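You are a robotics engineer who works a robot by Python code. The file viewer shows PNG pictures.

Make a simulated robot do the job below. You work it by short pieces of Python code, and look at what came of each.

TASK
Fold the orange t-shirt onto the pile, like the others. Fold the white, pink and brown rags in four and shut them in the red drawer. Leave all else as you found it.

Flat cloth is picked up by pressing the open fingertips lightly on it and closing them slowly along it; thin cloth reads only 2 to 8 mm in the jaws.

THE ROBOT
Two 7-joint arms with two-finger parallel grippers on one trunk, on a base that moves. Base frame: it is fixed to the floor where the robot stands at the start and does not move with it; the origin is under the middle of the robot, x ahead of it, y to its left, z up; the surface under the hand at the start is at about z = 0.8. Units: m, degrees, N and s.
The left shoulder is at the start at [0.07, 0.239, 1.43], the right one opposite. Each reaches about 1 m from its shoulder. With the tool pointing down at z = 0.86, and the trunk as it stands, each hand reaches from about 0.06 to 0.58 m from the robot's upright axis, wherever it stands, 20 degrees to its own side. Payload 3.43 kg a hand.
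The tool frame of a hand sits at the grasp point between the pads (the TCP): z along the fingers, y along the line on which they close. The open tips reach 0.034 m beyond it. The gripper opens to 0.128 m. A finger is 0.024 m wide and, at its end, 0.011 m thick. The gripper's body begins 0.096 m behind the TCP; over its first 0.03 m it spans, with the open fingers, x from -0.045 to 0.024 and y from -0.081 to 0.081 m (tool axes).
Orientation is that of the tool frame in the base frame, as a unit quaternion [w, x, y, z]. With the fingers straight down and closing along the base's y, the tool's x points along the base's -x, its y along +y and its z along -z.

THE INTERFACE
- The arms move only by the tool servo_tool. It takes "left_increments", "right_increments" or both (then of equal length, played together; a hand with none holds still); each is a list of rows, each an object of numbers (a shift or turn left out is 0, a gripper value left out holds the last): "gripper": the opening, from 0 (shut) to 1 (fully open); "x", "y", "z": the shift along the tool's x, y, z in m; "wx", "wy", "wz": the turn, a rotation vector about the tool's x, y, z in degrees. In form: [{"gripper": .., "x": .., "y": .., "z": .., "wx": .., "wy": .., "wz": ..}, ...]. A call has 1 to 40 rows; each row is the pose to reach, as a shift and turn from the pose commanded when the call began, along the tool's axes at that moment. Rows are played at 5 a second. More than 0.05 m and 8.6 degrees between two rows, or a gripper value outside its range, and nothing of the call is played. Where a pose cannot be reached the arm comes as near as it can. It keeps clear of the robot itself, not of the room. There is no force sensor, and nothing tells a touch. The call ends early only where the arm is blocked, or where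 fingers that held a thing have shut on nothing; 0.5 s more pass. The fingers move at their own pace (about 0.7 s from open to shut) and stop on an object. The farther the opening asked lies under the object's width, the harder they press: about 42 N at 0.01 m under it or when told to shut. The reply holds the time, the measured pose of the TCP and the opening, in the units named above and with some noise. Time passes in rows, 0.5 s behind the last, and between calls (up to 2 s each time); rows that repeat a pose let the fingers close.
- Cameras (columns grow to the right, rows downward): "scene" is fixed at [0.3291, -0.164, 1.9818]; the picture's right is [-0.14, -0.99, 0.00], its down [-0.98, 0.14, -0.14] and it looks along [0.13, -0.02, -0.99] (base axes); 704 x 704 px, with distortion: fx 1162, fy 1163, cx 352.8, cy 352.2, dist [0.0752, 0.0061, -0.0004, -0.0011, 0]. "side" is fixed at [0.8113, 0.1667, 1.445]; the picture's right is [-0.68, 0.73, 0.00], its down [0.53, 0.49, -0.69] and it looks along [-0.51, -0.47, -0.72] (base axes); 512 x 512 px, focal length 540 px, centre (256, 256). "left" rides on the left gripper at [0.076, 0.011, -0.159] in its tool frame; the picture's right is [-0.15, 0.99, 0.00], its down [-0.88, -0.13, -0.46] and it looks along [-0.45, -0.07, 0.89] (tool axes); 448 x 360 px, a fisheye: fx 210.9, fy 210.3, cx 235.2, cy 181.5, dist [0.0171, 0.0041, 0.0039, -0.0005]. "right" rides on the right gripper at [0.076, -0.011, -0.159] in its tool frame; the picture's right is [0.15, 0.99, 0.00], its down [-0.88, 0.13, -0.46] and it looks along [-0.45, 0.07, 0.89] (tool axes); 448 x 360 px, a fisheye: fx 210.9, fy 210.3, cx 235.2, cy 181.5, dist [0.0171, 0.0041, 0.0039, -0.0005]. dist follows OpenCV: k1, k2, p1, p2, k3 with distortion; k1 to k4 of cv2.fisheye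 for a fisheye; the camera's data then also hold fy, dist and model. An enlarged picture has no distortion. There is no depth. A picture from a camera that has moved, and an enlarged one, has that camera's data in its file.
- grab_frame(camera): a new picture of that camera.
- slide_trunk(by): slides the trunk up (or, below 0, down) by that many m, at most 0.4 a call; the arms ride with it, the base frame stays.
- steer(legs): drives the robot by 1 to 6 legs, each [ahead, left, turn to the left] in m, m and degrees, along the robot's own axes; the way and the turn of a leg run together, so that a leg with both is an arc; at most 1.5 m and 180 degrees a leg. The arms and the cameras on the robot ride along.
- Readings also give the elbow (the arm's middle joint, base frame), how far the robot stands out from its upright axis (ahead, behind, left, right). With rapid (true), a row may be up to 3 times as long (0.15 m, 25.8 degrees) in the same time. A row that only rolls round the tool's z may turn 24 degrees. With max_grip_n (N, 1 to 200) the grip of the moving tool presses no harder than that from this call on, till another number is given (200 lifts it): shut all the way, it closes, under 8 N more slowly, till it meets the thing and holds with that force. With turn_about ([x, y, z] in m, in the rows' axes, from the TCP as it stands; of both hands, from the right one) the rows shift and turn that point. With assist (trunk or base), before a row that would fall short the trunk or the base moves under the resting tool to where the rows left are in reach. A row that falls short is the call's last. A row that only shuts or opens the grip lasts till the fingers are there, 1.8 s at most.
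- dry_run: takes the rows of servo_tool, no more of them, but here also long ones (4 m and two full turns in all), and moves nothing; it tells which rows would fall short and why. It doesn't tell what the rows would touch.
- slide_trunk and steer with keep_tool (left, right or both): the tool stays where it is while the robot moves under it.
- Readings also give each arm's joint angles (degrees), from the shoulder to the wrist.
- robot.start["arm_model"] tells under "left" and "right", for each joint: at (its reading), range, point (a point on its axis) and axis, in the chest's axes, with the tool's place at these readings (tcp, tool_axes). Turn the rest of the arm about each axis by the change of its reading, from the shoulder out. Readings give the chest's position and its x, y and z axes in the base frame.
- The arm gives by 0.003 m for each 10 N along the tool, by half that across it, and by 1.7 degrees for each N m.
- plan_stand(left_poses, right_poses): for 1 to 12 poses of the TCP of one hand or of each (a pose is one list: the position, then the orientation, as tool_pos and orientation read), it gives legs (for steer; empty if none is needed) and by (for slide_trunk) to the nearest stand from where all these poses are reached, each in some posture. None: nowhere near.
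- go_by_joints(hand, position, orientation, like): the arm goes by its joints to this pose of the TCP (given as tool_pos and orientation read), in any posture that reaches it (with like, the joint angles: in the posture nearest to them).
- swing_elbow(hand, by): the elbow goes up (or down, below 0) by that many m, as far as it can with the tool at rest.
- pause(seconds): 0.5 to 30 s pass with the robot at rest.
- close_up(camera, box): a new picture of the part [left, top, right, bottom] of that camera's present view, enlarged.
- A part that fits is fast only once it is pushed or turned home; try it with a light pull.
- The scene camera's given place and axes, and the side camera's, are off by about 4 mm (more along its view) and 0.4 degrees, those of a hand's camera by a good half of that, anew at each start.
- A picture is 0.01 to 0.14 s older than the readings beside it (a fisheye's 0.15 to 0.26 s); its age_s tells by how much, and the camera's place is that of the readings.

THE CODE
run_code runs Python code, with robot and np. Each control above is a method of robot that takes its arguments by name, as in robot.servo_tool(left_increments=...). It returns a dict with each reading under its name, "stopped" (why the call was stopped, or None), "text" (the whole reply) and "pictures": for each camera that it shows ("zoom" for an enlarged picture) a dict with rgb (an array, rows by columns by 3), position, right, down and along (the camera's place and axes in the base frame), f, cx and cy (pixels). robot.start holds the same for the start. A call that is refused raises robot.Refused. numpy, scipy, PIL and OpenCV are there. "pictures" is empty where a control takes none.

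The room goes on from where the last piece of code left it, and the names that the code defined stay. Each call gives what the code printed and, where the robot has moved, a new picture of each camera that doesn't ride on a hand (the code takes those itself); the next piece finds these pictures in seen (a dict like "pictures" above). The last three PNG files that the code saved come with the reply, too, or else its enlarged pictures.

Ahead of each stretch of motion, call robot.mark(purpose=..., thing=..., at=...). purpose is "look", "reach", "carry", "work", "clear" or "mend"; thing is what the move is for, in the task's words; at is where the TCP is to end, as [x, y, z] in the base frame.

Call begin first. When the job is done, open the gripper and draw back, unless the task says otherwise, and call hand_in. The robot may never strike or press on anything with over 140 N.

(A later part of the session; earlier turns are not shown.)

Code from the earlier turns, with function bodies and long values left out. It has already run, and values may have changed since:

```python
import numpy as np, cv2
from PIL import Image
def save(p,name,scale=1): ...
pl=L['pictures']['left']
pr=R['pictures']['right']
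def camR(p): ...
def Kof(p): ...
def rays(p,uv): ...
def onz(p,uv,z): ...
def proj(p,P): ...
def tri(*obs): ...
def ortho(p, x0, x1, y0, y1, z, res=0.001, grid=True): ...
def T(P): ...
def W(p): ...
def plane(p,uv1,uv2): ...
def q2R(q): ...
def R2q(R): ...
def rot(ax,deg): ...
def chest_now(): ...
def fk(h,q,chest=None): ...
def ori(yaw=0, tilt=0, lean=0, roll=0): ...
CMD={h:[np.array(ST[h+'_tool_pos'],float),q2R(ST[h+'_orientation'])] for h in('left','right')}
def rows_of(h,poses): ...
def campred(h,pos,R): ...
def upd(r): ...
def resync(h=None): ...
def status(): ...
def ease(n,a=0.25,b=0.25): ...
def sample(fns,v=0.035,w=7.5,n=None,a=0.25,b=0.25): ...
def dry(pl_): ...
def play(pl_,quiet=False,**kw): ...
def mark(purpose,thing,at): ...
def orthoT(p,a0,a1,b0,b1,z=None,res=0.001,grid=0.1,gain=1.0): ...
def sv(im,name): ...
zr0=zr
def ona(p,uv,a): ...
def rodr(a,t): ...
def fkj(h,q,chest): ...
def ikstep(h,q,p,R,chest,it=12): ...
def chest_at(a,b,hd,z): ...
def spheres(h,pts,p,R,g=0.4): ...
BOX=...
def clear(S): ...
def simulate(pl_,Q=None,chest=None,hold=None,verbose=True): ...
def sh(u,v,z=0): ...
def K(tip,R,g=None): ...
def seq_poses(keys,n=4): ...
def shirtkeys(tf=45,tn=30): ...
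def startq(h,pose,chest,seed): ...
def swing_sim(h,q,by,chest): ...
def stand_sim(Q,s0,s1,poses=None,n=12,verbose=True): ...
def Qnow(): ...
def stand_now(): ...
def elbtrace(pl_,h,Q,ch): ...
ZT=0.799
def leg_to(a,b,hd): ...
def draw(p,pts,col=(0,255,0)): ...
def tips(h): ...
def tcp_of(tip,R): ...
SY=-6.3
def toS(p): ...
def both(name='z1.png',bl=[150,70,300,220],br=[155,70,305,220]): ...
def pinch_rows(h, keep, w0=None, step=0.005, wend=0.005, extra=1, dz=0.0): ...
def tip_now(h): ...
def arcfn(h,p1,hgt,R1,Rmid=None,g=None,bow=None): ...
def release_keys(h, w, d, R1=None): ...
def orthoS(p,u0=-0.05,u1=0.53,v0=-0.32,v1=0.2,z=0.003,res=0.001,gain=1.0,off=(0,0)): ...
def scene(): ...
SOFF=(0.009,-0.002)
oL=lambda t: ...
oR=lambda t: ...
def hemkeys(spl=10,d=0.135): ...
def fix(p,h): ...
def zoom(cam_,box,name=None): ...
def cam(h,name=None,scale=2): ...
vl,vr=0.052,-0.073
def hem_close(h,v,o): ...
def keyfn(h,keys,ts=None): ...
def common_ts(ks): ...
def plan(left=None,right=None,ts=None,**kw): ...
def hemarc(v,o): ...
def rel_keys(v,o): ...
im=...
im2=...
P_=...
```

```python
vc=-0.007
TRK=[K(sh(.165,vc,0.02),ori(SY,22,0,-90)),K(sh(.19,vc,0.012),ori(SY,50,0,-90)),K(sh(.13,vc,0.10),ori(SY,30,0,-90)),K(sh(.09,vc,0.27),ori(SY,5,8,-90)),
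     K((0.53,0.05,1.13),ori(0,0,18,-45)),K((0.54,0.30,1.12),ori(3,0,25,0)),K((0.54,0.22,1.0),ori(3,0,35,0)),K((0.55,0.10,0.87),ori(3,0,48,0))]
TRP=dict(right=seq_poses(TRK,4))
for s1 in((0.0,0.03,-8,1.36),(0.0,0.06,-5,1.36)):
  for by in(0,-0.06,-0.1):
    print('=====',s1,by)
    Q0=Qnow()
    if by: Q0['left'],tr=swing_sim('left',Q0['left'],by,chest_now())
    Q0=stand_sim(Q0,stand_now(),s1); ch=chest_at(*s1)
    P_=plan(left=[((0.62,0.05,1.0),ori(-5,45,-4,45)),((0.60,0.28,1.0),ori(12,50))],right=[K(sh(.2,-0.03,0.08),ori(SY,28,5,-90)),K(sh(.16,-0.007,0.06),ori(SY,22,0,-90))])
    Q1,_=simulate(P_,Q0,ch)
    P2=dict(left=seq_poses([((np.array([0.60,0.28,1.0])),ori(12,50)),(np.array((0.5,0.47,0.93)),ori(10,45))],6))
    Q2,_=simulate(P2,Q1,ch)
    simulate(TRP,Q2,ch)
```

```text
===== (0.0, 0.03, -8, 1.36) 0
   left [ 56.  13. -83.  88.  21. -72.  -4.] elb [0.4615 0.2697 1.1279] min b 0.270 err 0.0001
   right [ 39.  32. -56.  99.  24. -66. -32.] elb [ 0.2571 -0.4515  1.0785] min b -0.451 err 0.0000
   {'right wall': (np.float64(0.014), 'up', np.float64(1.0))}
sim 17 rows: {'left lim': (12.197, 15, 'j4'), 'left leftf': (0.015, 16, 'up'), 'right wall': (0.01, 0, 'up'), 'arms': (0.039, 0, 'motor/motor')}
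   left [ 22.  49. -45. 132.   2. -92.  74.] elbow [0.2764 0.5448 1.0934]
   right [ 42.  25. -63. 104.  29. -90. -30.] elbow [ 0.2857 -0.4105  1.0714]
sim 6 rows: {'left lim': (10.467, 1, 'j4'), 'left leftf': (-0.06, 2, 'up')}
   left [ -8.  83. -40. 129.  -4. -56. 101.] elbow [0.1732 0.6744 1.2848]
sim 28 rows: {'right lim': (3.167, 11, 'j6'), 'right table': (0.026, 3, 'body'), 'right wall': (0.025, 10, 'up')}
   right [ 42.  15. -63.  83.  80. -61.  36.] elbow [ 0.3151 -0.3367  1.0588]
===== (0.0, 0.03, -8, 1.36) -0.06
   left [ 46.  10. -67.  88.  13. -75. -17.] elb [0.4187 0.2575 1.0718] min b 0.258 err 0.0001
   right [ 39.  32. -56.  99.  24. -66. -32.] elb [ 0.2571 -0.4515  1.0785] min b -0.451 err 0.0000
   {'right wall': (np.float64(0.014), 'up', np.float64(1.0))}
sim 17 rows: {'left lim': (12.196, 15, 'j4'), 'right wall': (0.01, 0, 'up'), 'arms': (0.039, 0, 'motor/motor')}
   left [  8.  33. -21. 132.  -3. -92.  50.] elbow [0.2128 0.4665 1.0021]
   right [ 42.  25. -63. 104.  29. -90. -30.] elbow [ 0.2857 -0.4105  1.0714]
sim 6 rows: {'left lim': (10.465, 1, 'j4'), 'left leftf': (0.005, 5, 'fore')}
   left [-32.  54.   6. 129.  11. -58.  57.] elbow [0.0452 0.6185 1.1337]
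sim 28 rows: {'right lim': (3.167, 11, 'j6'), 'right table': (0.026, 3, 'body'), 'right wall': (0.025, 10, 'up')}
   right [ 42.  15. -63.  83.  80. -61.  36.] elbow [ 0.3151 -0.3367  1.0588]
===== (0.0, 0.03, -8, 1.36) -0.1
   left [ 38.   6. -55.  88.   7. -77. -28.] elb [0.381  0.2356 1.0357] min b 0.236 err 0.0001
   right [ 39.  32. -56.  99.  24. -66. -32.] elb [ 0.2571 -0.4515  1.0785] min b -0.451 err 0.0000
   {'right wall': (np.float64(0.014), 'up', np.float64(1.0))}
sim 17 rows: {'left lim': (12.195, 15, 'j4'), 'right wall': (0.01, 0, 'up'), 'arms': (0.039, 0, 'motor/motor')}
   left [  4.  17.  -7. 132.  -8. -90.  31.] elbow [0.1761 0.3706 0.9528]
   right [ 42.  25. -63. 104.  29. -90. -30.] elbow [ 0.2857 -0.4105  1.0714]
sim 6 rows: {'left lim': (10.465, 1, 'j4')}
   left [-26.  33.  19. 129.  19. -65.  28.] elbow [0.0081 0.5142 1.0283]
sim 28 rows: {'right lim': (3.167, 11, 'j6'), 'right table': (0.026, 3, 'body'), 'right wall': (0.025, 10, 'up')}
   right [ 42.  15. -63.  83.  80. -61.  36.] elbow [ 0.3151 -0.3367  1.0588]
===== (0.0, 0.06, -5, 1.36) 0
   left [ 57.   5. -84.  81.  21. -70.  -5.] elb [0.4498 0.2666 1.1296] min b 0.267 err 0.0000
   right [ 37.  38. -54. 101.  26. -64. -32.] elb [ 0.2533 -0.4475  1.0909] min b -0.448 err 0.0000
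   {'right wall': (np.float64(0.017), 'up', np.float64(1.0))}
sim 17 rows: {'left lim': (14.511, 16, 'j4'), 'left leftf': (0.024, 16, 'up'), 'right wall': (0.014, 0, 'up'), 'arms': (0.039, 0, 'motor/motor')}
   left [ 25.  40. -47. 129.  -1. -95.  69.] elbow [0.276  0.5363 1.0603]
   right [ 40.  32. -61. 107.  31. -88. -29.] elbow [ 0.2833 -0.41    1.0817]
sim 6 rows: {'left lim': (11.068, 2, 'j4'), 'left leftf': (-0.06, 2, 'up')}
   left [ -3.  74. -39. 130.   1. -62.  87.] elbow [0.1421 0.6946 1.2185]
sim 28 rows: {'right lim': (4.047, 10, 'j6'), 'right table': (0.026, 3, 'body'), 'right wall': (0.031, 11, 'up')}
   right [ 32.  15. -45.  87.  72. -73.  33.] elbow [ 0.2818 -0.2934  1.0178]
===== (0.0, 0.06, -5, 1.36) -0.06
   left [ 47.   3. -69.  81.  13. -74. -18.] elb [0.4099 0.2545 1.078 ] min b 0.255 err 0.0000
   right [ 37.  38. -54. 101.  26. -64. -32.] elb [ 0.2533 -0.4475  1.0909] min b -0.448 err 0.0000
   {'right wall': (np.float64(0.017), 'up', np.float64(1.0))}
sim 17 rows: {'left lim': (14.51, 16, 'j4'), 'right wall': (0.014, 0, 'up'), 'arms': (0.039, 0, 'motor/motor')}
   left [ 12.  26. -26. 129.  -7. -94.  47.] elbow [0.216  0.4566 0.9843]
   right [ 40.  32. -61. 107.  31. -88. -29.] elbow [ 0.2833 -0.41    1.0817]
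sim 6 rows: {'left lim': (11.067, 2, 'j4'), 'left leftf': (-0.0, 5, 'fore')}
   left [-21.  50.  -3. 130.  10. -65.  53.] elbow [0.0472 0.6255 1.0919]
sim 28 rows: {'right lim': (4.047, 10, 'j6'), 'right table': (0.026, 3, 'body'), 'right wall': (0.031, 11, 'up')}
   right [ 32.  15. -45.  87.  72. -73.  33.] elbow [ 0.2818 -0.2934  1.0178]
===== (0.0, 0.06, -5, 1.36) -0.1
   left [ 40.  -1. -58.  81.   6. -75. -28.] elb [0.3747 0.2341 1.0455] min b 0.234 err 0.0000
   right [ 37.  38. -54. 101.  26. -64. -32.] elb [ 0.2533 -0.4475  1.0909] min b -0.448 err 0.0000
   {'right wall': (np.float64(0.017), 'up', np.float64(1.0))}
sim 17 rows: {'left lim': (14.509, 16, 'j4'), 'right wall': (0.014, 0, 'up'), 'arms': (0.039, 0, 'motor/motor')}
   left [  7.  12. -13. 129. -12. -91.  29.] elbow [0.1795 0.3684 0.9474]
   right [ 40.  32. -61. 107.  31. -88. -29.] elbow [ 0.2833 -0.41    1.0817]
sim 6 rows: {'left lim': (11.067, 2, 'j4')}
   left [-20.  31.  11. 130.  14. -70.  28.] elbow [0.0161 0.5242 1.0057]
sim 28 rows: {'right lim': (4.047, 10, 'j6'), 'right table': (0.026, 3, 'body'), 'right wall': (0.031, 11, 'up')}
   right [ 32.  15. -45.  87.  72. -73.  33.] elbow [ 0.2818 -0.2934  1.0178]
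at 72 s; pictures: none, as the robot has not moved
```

```python
mark('clear','orange t-shirt',T(CMD['left'][0]))
r=robot.swing_elbow(hand='left',by=-0.095); upd(r)
mark('reach','orange t-shirt',T(CMD['right'][0]))
r=robot.steer(legs=[leg_to(0.0,0.05,-6)],keep_tool='both'); upd(r); resync(); status()
P_=plan(left=[((0.62,0.05,1.0),ori(-5,45,-4,45),0.6),((0.60,0.28,1.02),ori(14,52),1.0)],right=[K(sh(.2,-0.03,0.08),ori(SY,28,5,-90),0.046/0.128),K(sh(.165,-0.007,0.065),ori(SY,22,0,-90),0.046/0.128)],v=0.04,w=8.2)
Q,res=simulate(P_)
```

```text
t 76.8 stopped None robot [-0.0006  0.0489] -5.8 chest z 1.3591
  left tcp [ 0.6843 -0.111   0.9118] cmd [ 0.6843 -0.111   0.9118] rerr 0.0 w 0.0496 elb [0.3852 0.2336 1.045 ] [40.5, 1.5, -58.0, 83.3, 6.9, -76.6, -26.8]
  right tcp [ 0.672  -0.2224  0.9122] cmd [ 0.672  -0.2224  0.9122] rerr 0.0 w 0.0496 elb [ 0.2589 -0.4538  1.09  ] [38.6, 36.6, -55.6, 100.8, 26.1, -64.0, -31.9]
sim 15 rows: {'left lim': (11.152, 14, 'j4'), 'right wall': (0.01, 0, 'up'), 'arms': (0.04, 0, 'motor/motor')}
   left [  7.  14. -13. 133. -14. -93.  32.] elbow [0.192  0.3719 0.9498]
   right [ 41.  30. -62. 106.  31. -89. -29.] elbow [ 0.2915 -0.4126  1.0819]
at 77 s; pictures: scene, side
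```

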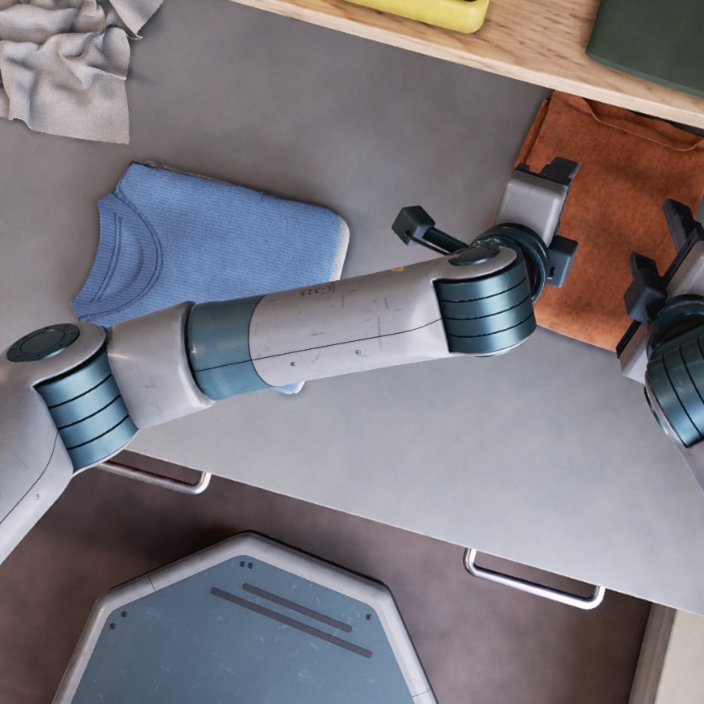

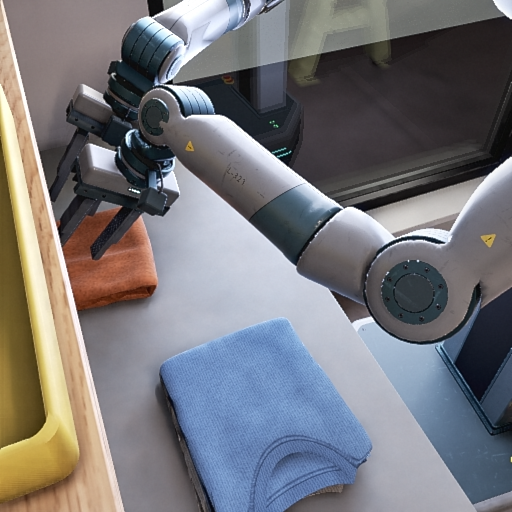

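```python
mark('reach','orange t-shirt',T(P_['right'][-1][0]))
r=play(P_)
pl5=cam('left'); sv(np.clip(cv2.resize(pl5['rgb'],None,fx=2.2,fy=2.2,interpolation=cv2.INTER_CUBIC)*1.2,0,255).astype(np.uint8),'l.png')
zb=zoom('right',[100,30,380,310],'z1.png')
s=scene(); S_pile=s
sv(np.hstack([orthoS(s,off=SOFF,z=0.012,u0=0.05,u1=0.45,v0=-0.15,v1=0.15,res=0.0006),orthoS(zb,z=0.012,u0=0.05,u1=0.45,v0=-0.15,v1=0.15,res=0.0006)]),'o1.png')
```

```text
t 80.1 stopped None robot [-0.0006  0.0489] -5.8 chest z 1.3597
  left tcp [0.6    0.2808 1.0202] cmd [0.6  0.28 1.02] rerr 0.2 w 0.1265 elb [0.1921 0.3664 0.95  ] [7.5, 13.8, -12.5, 132.8, -13.4, -93.2, 31.2]
  right tcp [ 0.5911 -0.155   0.896 ] cmd [ 0.5911 -0.1557  0.8955] rerr 0.3 w 0.0466 elb [ 0.2921 -0.4105  1.08  ] [41.4, 29.7, -61.8, 106.2, 30.5, -89.0, -28.8]
at 80 s; pictures: scene, side, l.png, z1.png, o1.png
```

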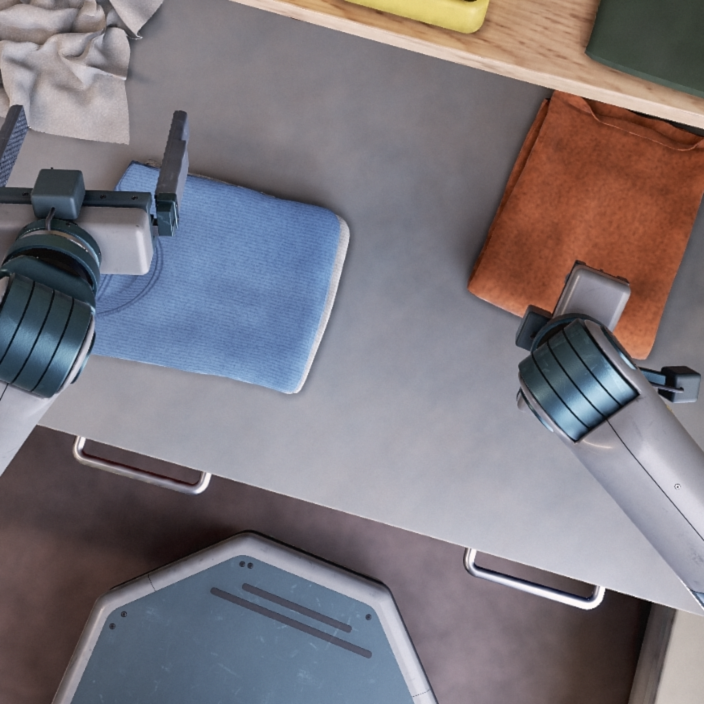

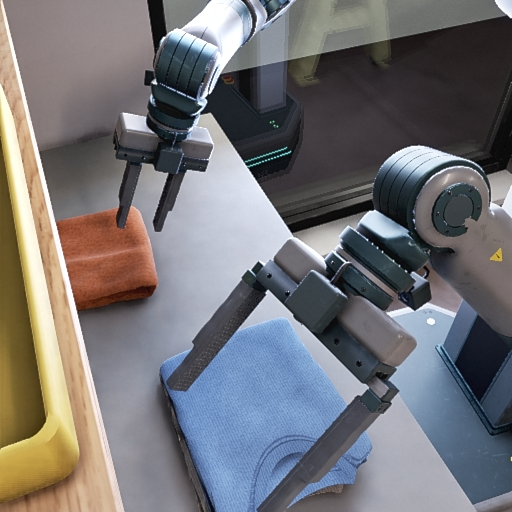

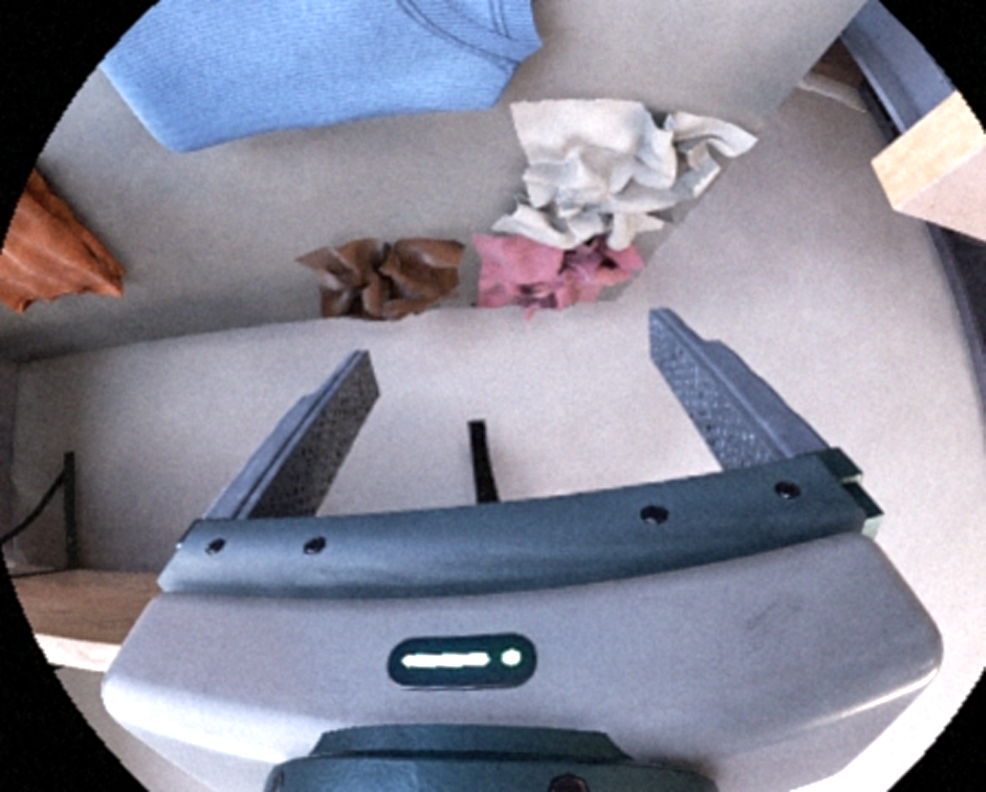

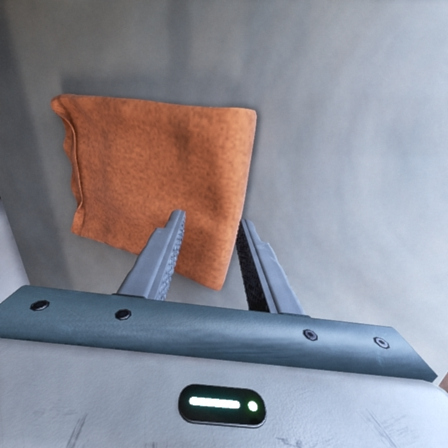

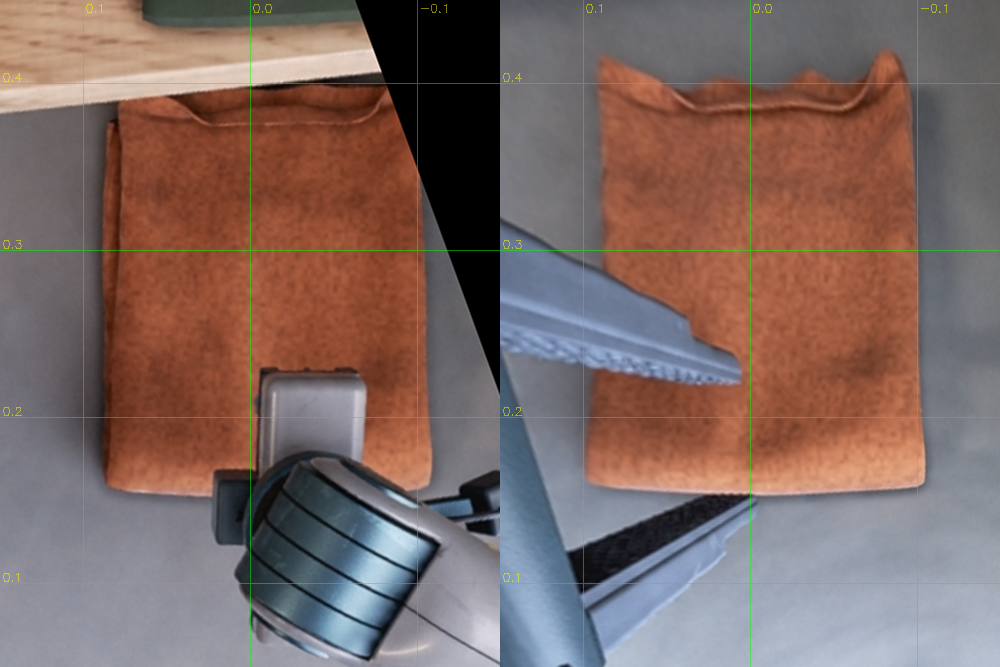

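```python
zw=zoom('left',[360,0,448,130],'z1.png')
X,e=tri((pl,(861/2,432/2)),(pl5,(871/2.2,162/2.2))); print('wood corner',T(X),e)
sv(orthoT(S_pile,0.4,0.72,0.0,0.4,z=0.842,res=0.0005,grid=0.05),'o1.png')
S_rag=[zoom('left',b) for b in([125,85,225,185],[205,80,305,180],[215,20,355,160])]
sv(np.hstack([z['rgb'] for z in S_rag]),'z2.png')
```

```text
wood corner [0.5894 0.5604 0.8728] [0.00045741081664622547, 0.0004574108166462964]
at 80 s; pictures: z1.png, o1.png, z2.png
```

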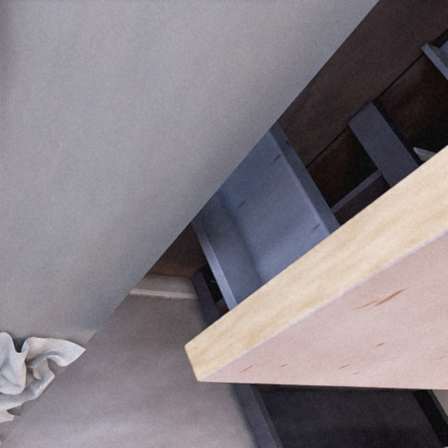

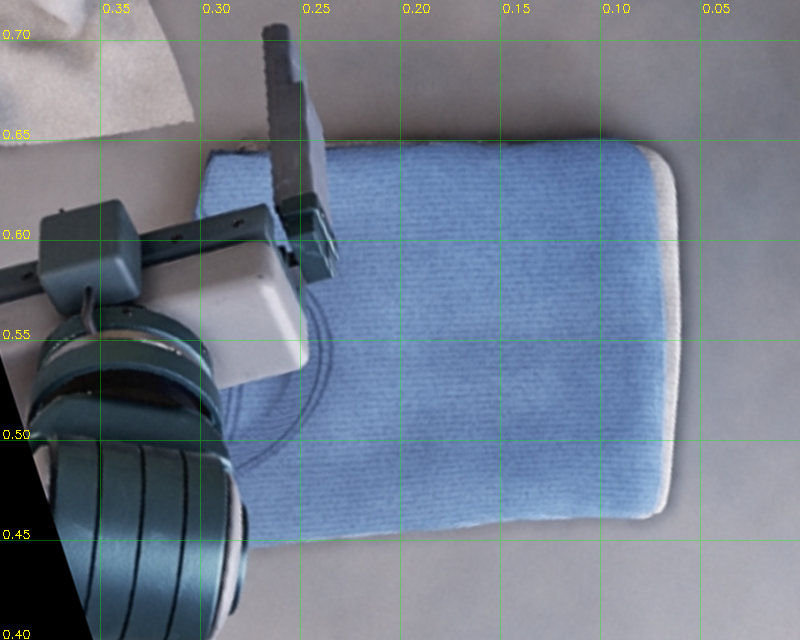

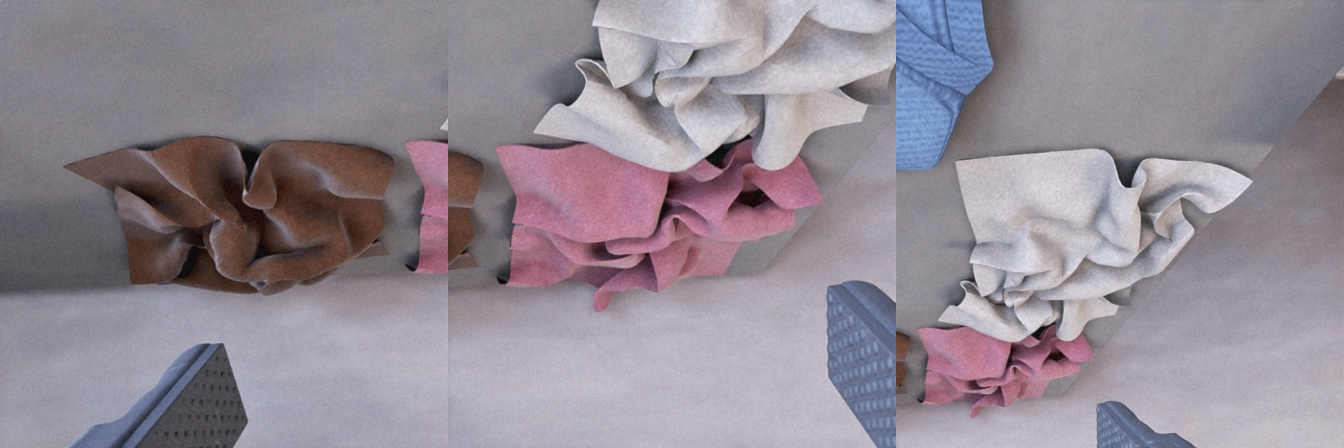

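```python
BOX['bench']=([0.1,0.555,0],[0.6,1.5,0.915])
def drop(t): t=np.radians(t); return 0.006*np.sin(t)+0.005*(1-np.cos(t))
def scoop_pose(uL,v,t,w,zL=None,press=0.0012):
    zL=0.0025-press+drop(t) if zL is None else zL
    R=ori(SY,t,0,-90); c=sh(uL+w/2*np.cos(np.radians(t)),v,zL+w/2*np.sin(np.radians(t)))
    return (c-T(R@[0,0,0.034]),R,w/0.128)
vc=-0.009
P_=plan(left=[((0.50,0.38,1.0),ori(12,48),0.5),((0.37,0.45,0.98),ori(8,42),0.3)],right=[scoop_pose(0.146,vc,17,0.046,0.03),scoop_pose(0.146,vc,15,0.046)],ts=[0.55,1],n=11,b=0.4)
Q,res=simulate(P_)
TRK=[scoop_pose(0.146,vc,15,0.046),scoop_pose(0.179,vc,48,0.01),K(sh(.15,vc,0.10),ori(SY,32,0,-90)),K(sh(.12,vc,0.27),ori(SY,12,10,-90)),
     K((0.54,0.05,1.13),ori(0,4,20,-45)),K((0.54,0.30,1.11),ori(3,0,25,0)),K((0.54,0.22,1.0),ori(3,0,35,0)),K((0.55,0.10,0.87),ori(3,0,48,0))]
simulate(dict(right=seq_poses(TRK,4)),Q)
```

```text
sim 11 rows: {'left ik': (-0.058, 10, ''), 'left lim': (3.708, 3, 'j4'), 'left bench': (0.046, 5, 'up')}
   left [-40.  29.  25. 140.  22. -64.  24.] elbow [-0.0963  0.5225  1.059 ]
   right [ 41.  28. -62.  95.  36. -85. -34.] elbow [ 0.2953 -0.3935  1.0742]
sim 28 rows: {'right lim': (4.338, 11, 'j6'), 'right table': (0.03, 3, 'body'), 'right wall': (0.033, 9, 'up')}
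   right [ 31.  11. -42.  87.  69. -76.  32.] elbow [ 0.2748 -0.2806  1.0078]
at 80 s; pictures: none, as the robot has not moved
```

```python
P_=plan(left=[((0.59,0.39,1.0),ori(11,48),0.6),((0.585,0.47,0.985),ori(8,44),0.3)],right=[scoop_pose(0.146,vc,17,0.046,0.028),scoop_pose(0.146,vc,15,0.046)],ts=[0.5,1],n=9,b=0.4)
Q,res=simulate(P_)
if res['left ik'][0]>-0.002 and res['left leftf'][0]>0.02:
    mark('reach','orange t-shirt',T(P_['right'][-1][0]))
    r=play(P_)
    zb=zoom('right',[140,60,320,240]); zs=zoom('side',[60,180,200,320]); sv(np.hstack([zb['rgb'],cv2.resize(zs['rgb'],(448,448))]),'z1.png')
```

```text
sim 9 rows: {'left lim': (10.925, 1, 'j4'), 'left leftf': (0.038, 8, 'up'), 'left bench': (0.033, 6, 'up')}
   left [ -5.  34.  12. 126.  22. -80.  23.] elbow [0.1247 0.5257 1.0057]
   right [ 41.  28. -62.  95.  36. -85. -34.] elbow [ 0.2953 -0.3935  1.0742]
t 83.1 stopped None robot [-0.0006  0.0489] -5.8 chest z 1.3597
  left tcp [0.5855 0.4716 0.9844] cmd [0.585 0.47  0.985] rerr 0.3 w 0.0377 elb [0.1267 0.5201 1.004 ] [-4.4, 33.3, 12.3, 125.3, 22.3, -80.4, 22.2]
  right tcp [ 0.5977 -0.157   0.8423] cmd [ 0.598  -0.1584  0.8408] rerr 0.2 w 0.0466 elb [ 0.2978 -0.3915  1.072 ] [41.1, 27.0, -62.2, 95.2, 35.2, -85.3, -33.7]
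at 83 s; pictures: scene, side, z1.png
```

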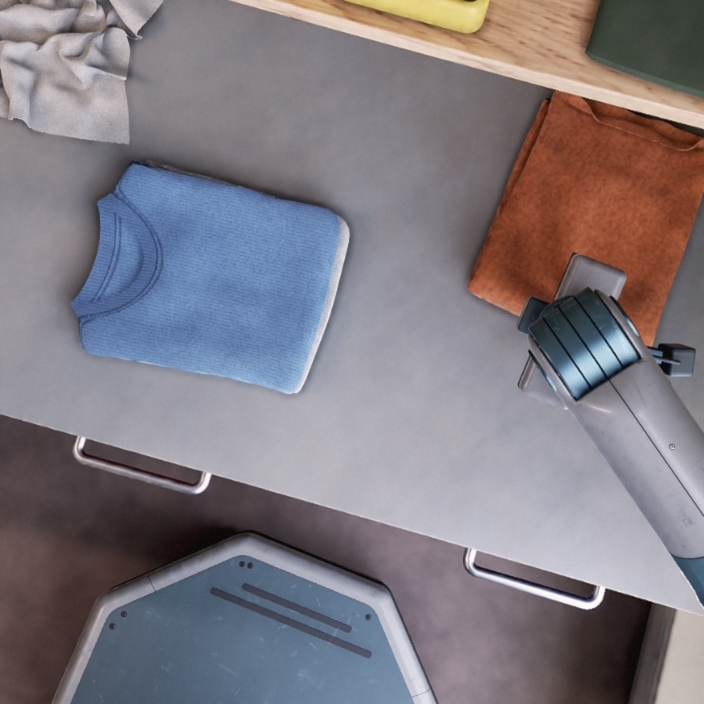

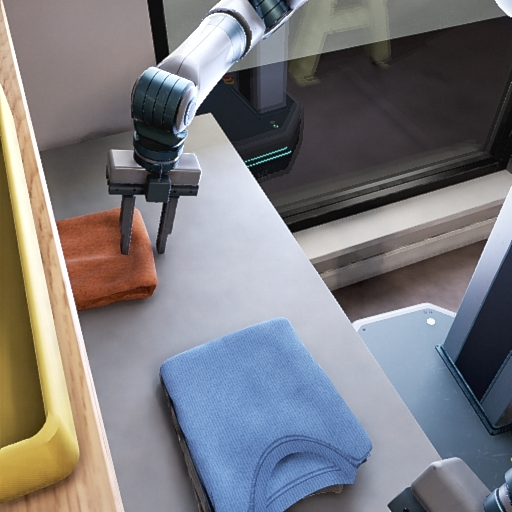

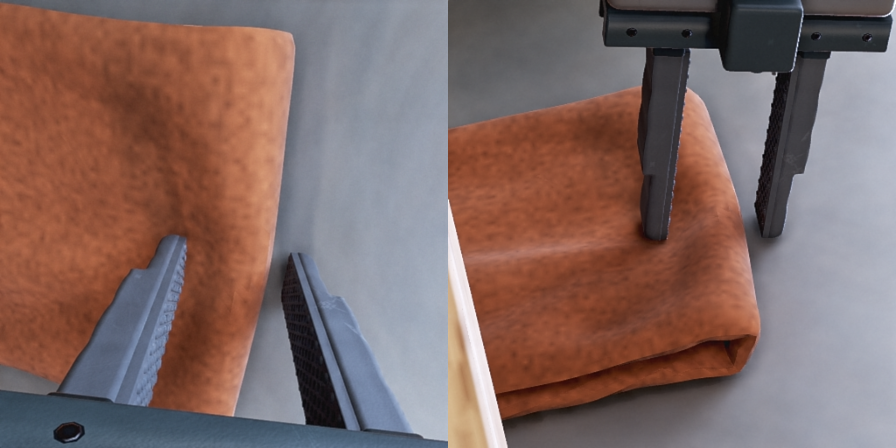

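```python
def scoop_rows(uU,v,steps):
    out=[]
    for w,t,g in steps:
        p,R,_=scoop_pose(uU-w*np.cos(np.radians(t)),v,t,w); out.append((W(p),R,g/0.128))
    return out
st=[(0.041,15,.041),(0.036,17,.036),(0.031,20,.031),(0.026,24,.026),(0.021,29,.021),(0.016,35,.016),(0.011,41,.011),(0.008,46,0),(0.008,47,0)]
mark('reach','orange t-shirt',scoop_pose(0.185,vc,47,0.008)[0])
r=play(dict(right=scoop_rows(0.190,vc,st)))
zb=zoom('right',[140,60,320,240]); zs=zoom('side',[60,180,200,320]); sv(np.hstack([zb['rgb'],cv2.resize(zs['rgb'],(448,448))]),'z1.png')
```

```text
t 85.3 stopped None robot [-0.0006  0.0489] -5.8 chest z 1.3597
  left tcp [0.585  0.4709 0.9848] cmd [0.585 0.47  0.985] rerr 0.3 w 0.0377 elb [0.1271 0.5191 1.004 ] [-4.3, 33.3, 12.2, 125.3, 22.3, -80.5, 22.2]
  right tcp [ 0.6001 -0.1574  0.8339] cmd [ 0.6009 -0.1588  0.8324] rerr 0.0 w 0.0052 elb [ 0.2224 -0.4066  1.03  ] [28.9, 30.4, -66.0, 103.6, -5.6, -69.1, -18.4]
at 87 s; pictures: scene, side, z1.png
```

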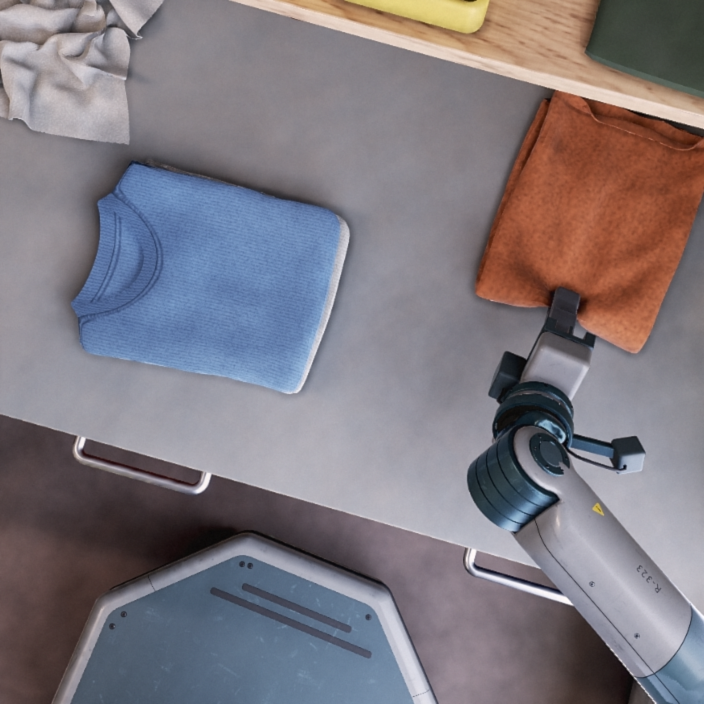

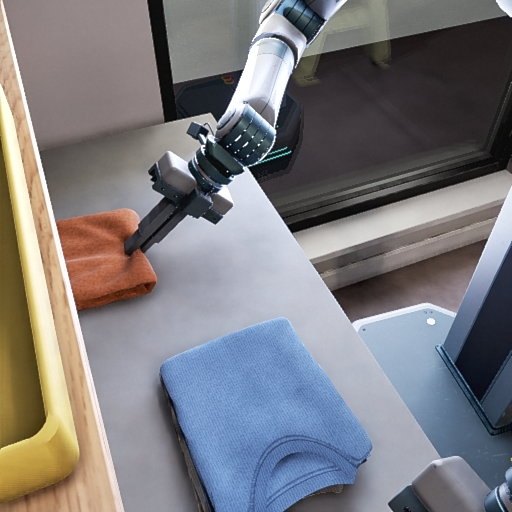

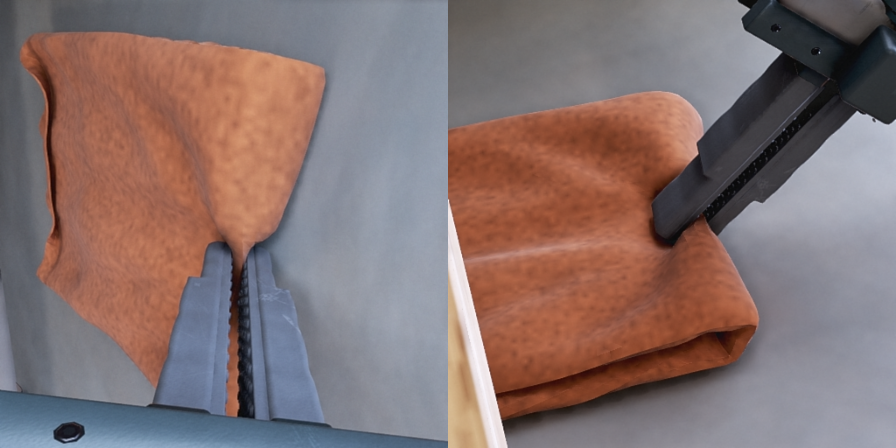

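```python
ks=[K(sh(.172,vc,0.05),ori(SY,42,0,-90)),K(sh(.16,vc,0.14),ori(SY,27,2,-90)),K(sh(.145,vc,0.24),ori(SY,14,6,-90)),K((0.565,-0.11,1.095),ori(-3,10,12,-75)),K((0.545,-0.03,1.11),ori(0,5,16,-45))]
P_=plan(right=ks,v=0.024,w=6,a=0.15,b=0.2); simulate(P_)
mark('carry','orange t-shirt',T(P_['right'][-1][0]))
r=play(P_)
zb=zoom('right',[100,0,380,280]); zs=zoom('side',[30,100,330,400]); sv(np.hstack([zb['rgb'],cv2.resize(zs['rgb'],(448,448))]),'z1.png')
```

```text
sim 25 rows: {'right lim': (3.053, 24, 'j6'), 'right table': (0.037, 0, 'body'), 'right wall': (0.039, 6, 'up')}
   right [  60.   18.  -46.  112.   71. -112.   25.] elbow [ 0.4011 -0.3394  1.1717]
t 93.3 stopped None robot [-0.0006  0.0489] -5.8 chest z 1.3585
  left tcp [0.585  0.4711 0.9847] cmd [0.585 0.47  0.985] rerr 0.3 w 0.0377 elb [0.1266 0.5202 1.0029] [-4.4, 33.3, 12.4, 125.6, 22.4, -80.7, 22.3]
  right tcp [ 0.5499 -0.0305  1.1455] cmd [ 0.5498 -0.032   1.1454] rerr 0.2 w 0.0048 elb [ 0.4119 -0.3821  1.232 ] [69.5, 23.9, -60.4, 111.9, 78.1, -98.8, 29.9]
at 94 s; pictures: scene, side, z1.png
```

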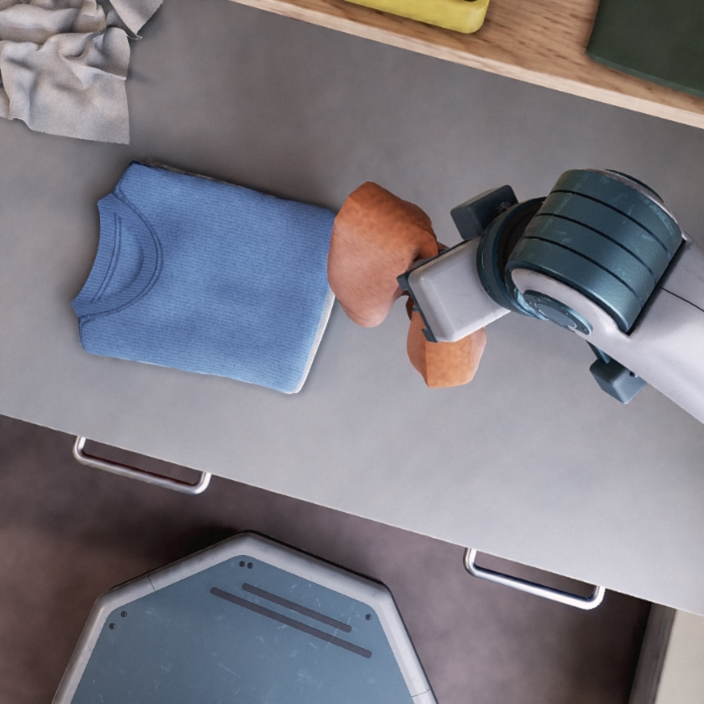

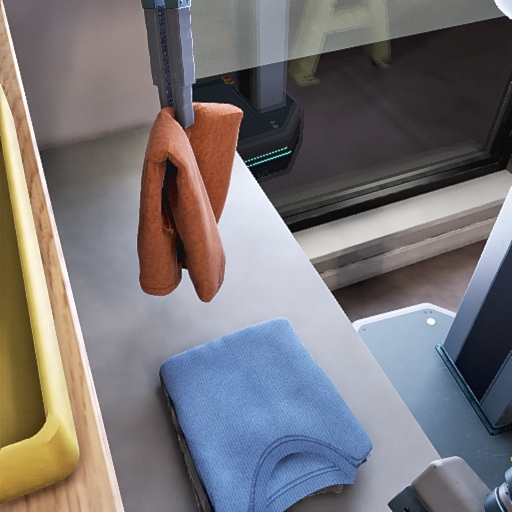

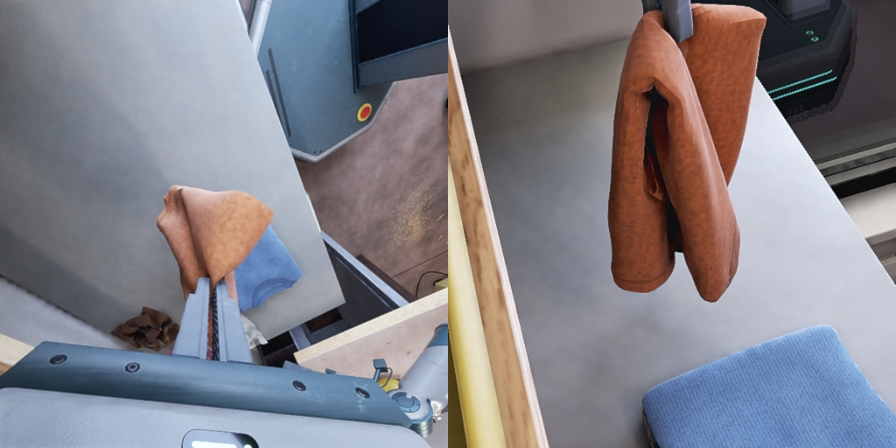

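```python
zoom('scene',[300,160,540,400],'z1.png'); zoom('side',[90,80,320,310],'z2.png'); zoom('right',[170,100,300,230],'z3.png')
```

```text
at 94 s; pictures: z1.png, z2.png, z3.png
```

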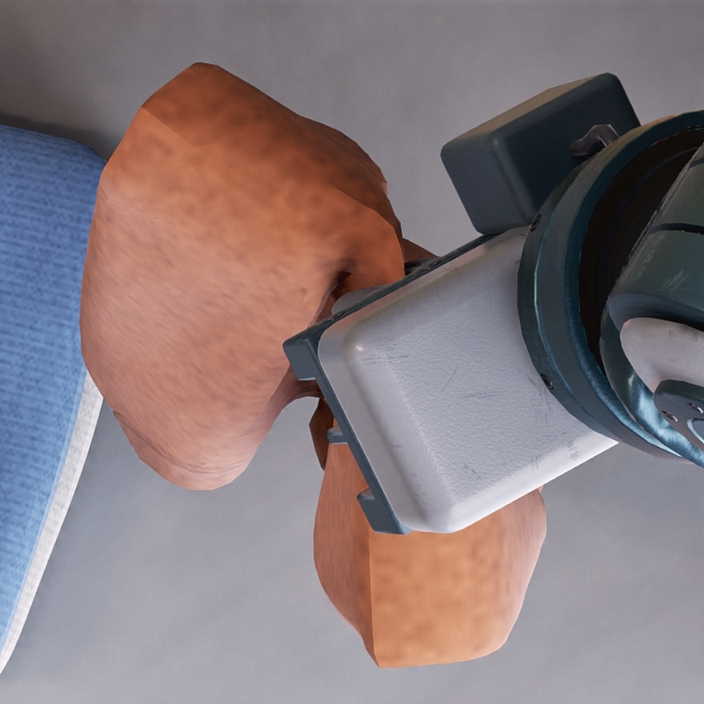

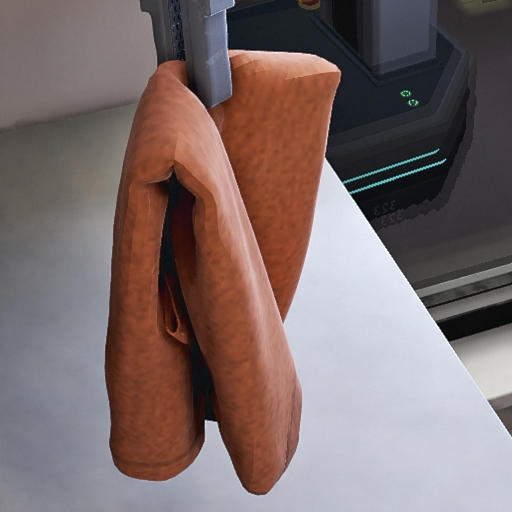

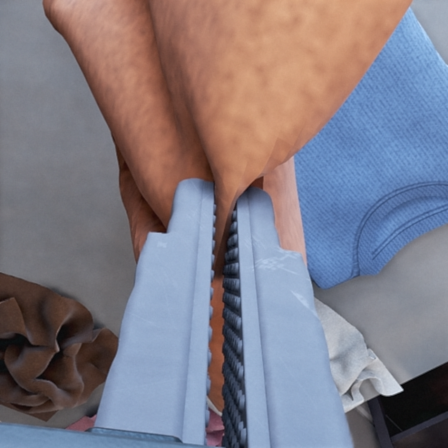

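```python
s=scene(); d=robot.grab_frame(camera='side')['pictures']['side']
for n,a_,b_ in(('far corner',(368,183),(167,156)),('near corner',(428,387),(243,112))):
    X,e=tri((s,a_),(d,b_)); print(n,T(X),e)
print('tip',tip_now('right'),'x',T(CMD['right'][1][:,0]),'y',T(CMD['right'][1][:,1]),'z',T(CMD['right'][1][:,2]))
for z in(0.86,0.88,0.9): print(z,T(onz(d,[(207,302),(158,295)],z)))
```

```text
far corner [0.5943 0.0442 1.1349] [0.011379333253168087, 0.011379333253168047]
near corner [ 0.4708 -0.0434  1.1034] [0.002773475561082477, 0.002773475561082466]
tip [ 0.545 -0.03   1.11 ] x [-0.7044 -0.6627 -0.2541] y [-0.7044  0.6967  0.1357] z [ 0.0872  0.2746 -0.9576]
0.86 [[ 0.5521  0.021   0.86  ]
 [ 0.6114 -0.0175  0.86  ]]
0.88 [[ 0.5562  0.0369  0.88  ]
 [ 0.6135 -0.0004  0.88  ]]
0.9 [[0.5603 0.0527 0.9   ]
 [0.6156 0.0167 0.9   ]]
at 94 s; pictures: none, as the robot has not moved
```

```python
ks=[K((0.54,0.12,1.112),ori(2,2,24,-18)),K((0.538,0.245,1.085),ori(3,0,32,0))]
P_=plan(right=ks,v=0.022,w=6,a=0.25,b=0.35); simulate(P_)
mark('carry','orange t-shirt',T(P_['right'][-1][0]))
r=play(P_)
zb=zoom('right',[100,0,380,280]); zs=zoom('side',[170,230,452,512]); sv(np.hstack([zb['rgb'],cv2.resize(zs['rgb'],(448,448))]),'z1.png')
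pl6=cam('left','l.png')
```

```text
sim 16 rows: {}
   right [ 62.  -3. -61.  93.  69. -87.  74.] elbow [ 0.4333 -0.1835  1.1732]
t 97.2 stopped None robot [-0.0006  0.0489] -5.8 chest z 1.3585
  left tcp [0.5851 0.4712 0.9847] cmd [0.585 0.47  0.985] rerr 0.3 w 0.0377 elb [0.1271 0.5191 1.003 ] [-4.3, 33.3, 12.3, 125.7, 22.3, -80.9, 22.4]
  right tcp [0.539  0.2279 1.1131] cmd [0.5389 0.227  1.1138] rerr 0.3 w 0.0048 elb [ 0.4321 -0.1847  1.17  ] [61.5, -3.2, -60.7, 93.0, 68.4, -87.7, 73.5]
at 99 s; pictures: scene, side, z1.png, l.png
```

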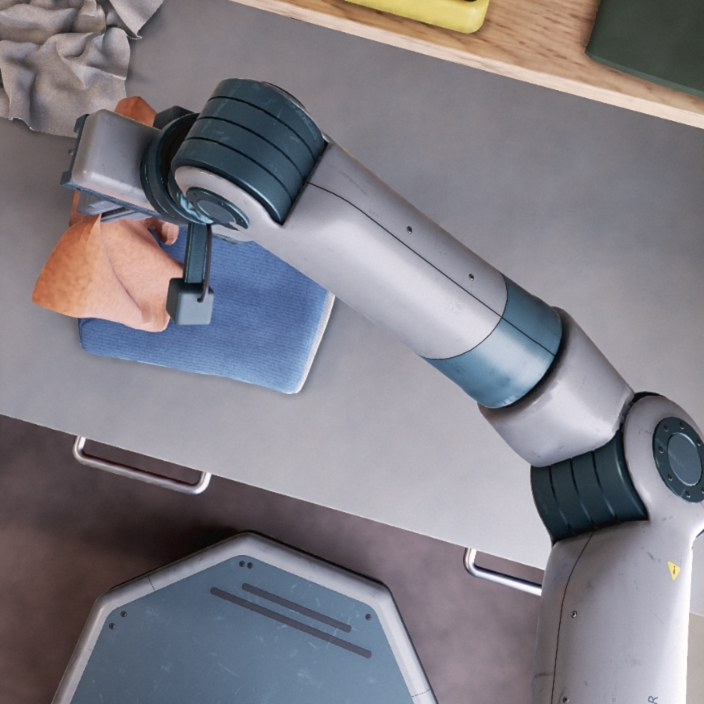

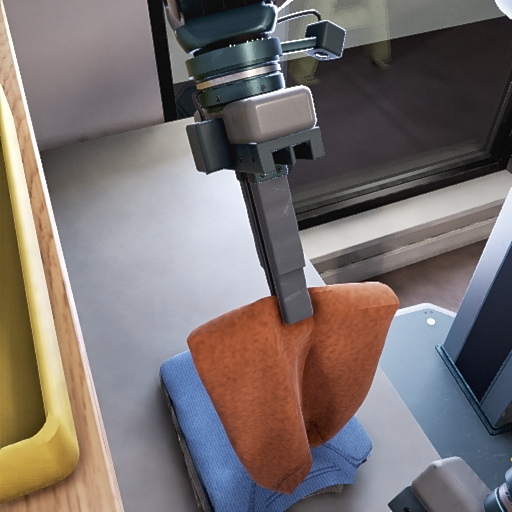

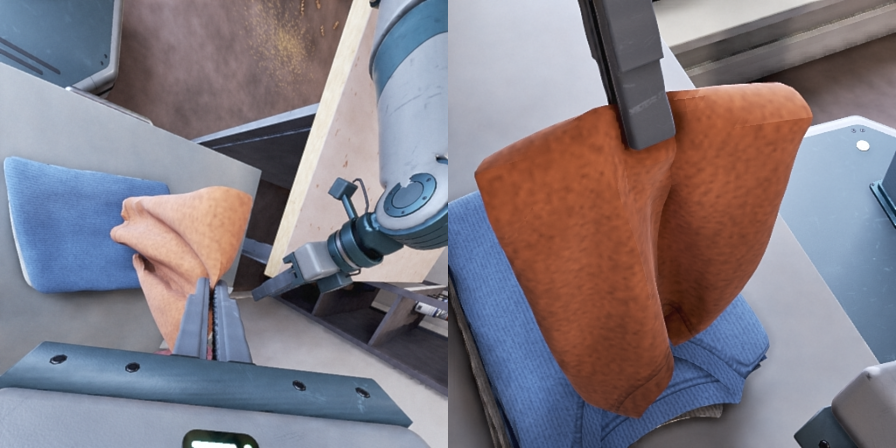

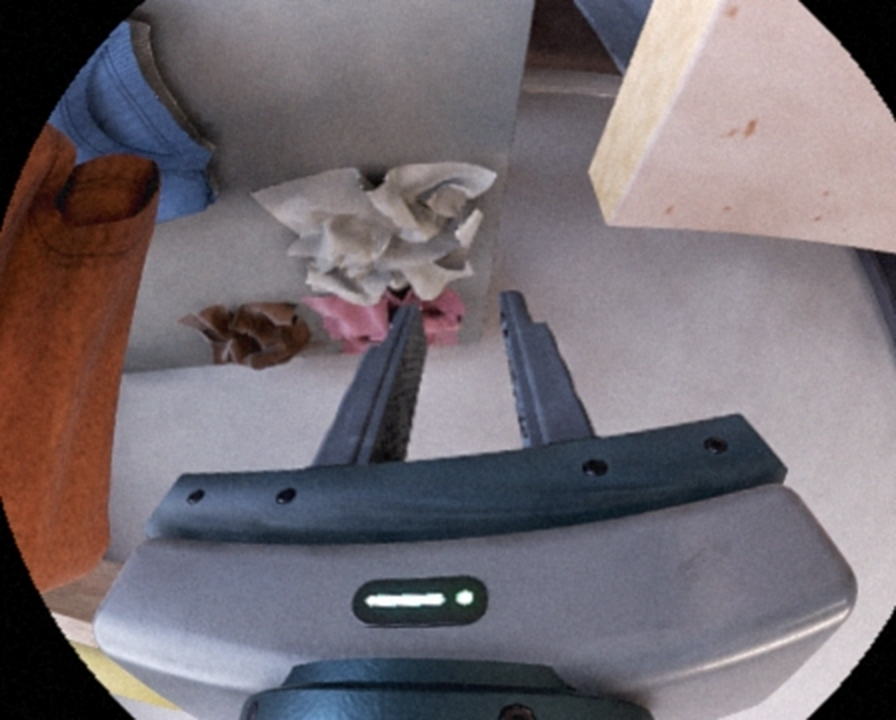

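```python
s=scene(); d=robot.grab_frame(camera='side')['pictures']['side']
X,e=tri((d,(291,493)),(pl6,(157/2,170/2))); print(T(X),e)
X,e=tri((s,(160,331)),(zb,(126,199))); print(T(X),e)
X,e=tri((s,(170,243)),(zb,(134,258))); print(T(X),e)
zl=zoom('left',[0,20,130,200],'z1.png')
```

```text
[0.5579 0.3042 0.8679] [0.0017382843619906268, 0.0017382843619905576]
[0.4766 0.1976 0.9322] [0.0008140837960030558, 0.0008140837960031119]
[0.5709 0.228  0.8608] [0.0013283773762653528, 0.0013283773762653686]
at 99 s; pictures: z1.png
```

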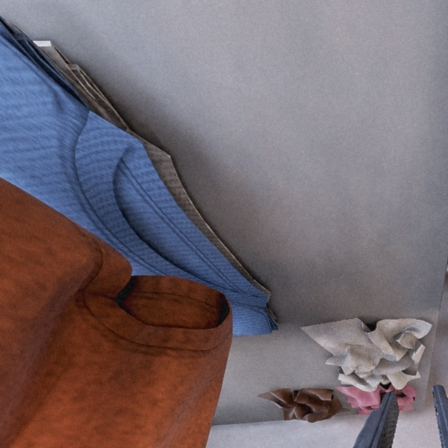

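```python
def laykeys(yaw,b0,a0,lean_end):
    d=np.array([-np.sin(np.radians(yaw)),np.cos(np.radians(yaw)),0])  # toward the collar
    o=lambda l:ori(yaw,0,l,0); c=np.array([a0,b0,ZT])
    return [K((0.55,0.10,1.095),o(22)),K(c+[0,0,0.27],o(15)),K(c-d*0.04+[0,0,0.215],o(18)),K(c-d*0.14+[0,0,0.14],o(25)),K(c-d*0.205+[0,0,0.065],o(lean_end-4)),K(c-d*0.235+[0,0,0.018],o(lean_end))]
for yaw,le in((3,30),(3,40),(-20,40)):
    P_=plan(right=laykeys(yaw,-0.01,0.57 if yaw>0 else 0.6,le),v=0.025,w=6); simulate(P_); print(elbtrace(P_,'right',Qnow(),chest_now())[:,1].min())
```

```text
sim 33 rows: {'right lim': (13.327, 13, 'j6'), 'right wall': (-0.003, 27, 'up')}
   right [ 41.  39. -51.  75.  84. -76.  11.] elbow [ 0.2639 -0.4637  1.1103]
-0.467895517415526
sim 33 rows: {'right lim': (13.401, 13, 'j6'), 'right wall': (-0.004, 25, 'up')}
   right [ 39.  37. -47.  67.  93. -78.   0.] elbow [ 0.2606 -0.4569  1.1004]
-0.4689901380040046
sim 35 rows: {'right lim': (13.633, 14, 'j6'), 'right shelf': (0.047, 14, 'body'), 'right wall': (-0.051, 31, 'up')}
   right [ 23.  50. -45.  96.  85. -55.  33.] elbow [ 0.1507 -0.5154  1.0996]
-0.5163056152812457
at 99 s; pictures: none, as the robot has not moved
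```

```python
P_=plan(right=laykeys(3,-0.015,0.56,38),v=0.025,w=6)
mark('mend','orange t-shirt',T(P_['right'][-1][0]))
r=play(P_)
zb=zoom('right',[150,30,420,300]); zs=zoom('side',[60,170,300,410]); sv(np.hstack([zb['rgb'],cv2.resize(zs['rgb'],(448,448))]),'z1.png')
```

```text
t 105.6 stopped None robot [-0.0006  0.0489] -5.8 chest z 1.3595
  left tcp [0.5851 0.4702 0.985 ] cmd [0.585 0.47  0.985] rerr 0.3 w 0.0377 elb [0.1271 0.5191 1.004 ] [-4.4, 33.3, 12.3, 125.4, 22.3, -80.6, 22.3]
  right tcp [ 0.5738 -0.2713  0.8441] cmd [ 0.5734 -0.2706  0.8438] rerr 0.3 w 0.0048 elb [ 0.2531 -0.4728  1.106 ] [39.3, 39.6, -49.7, 71.1, 92.7, -75.5, 3.1]
at 106 s; pictures: scene, side, z1.png
```

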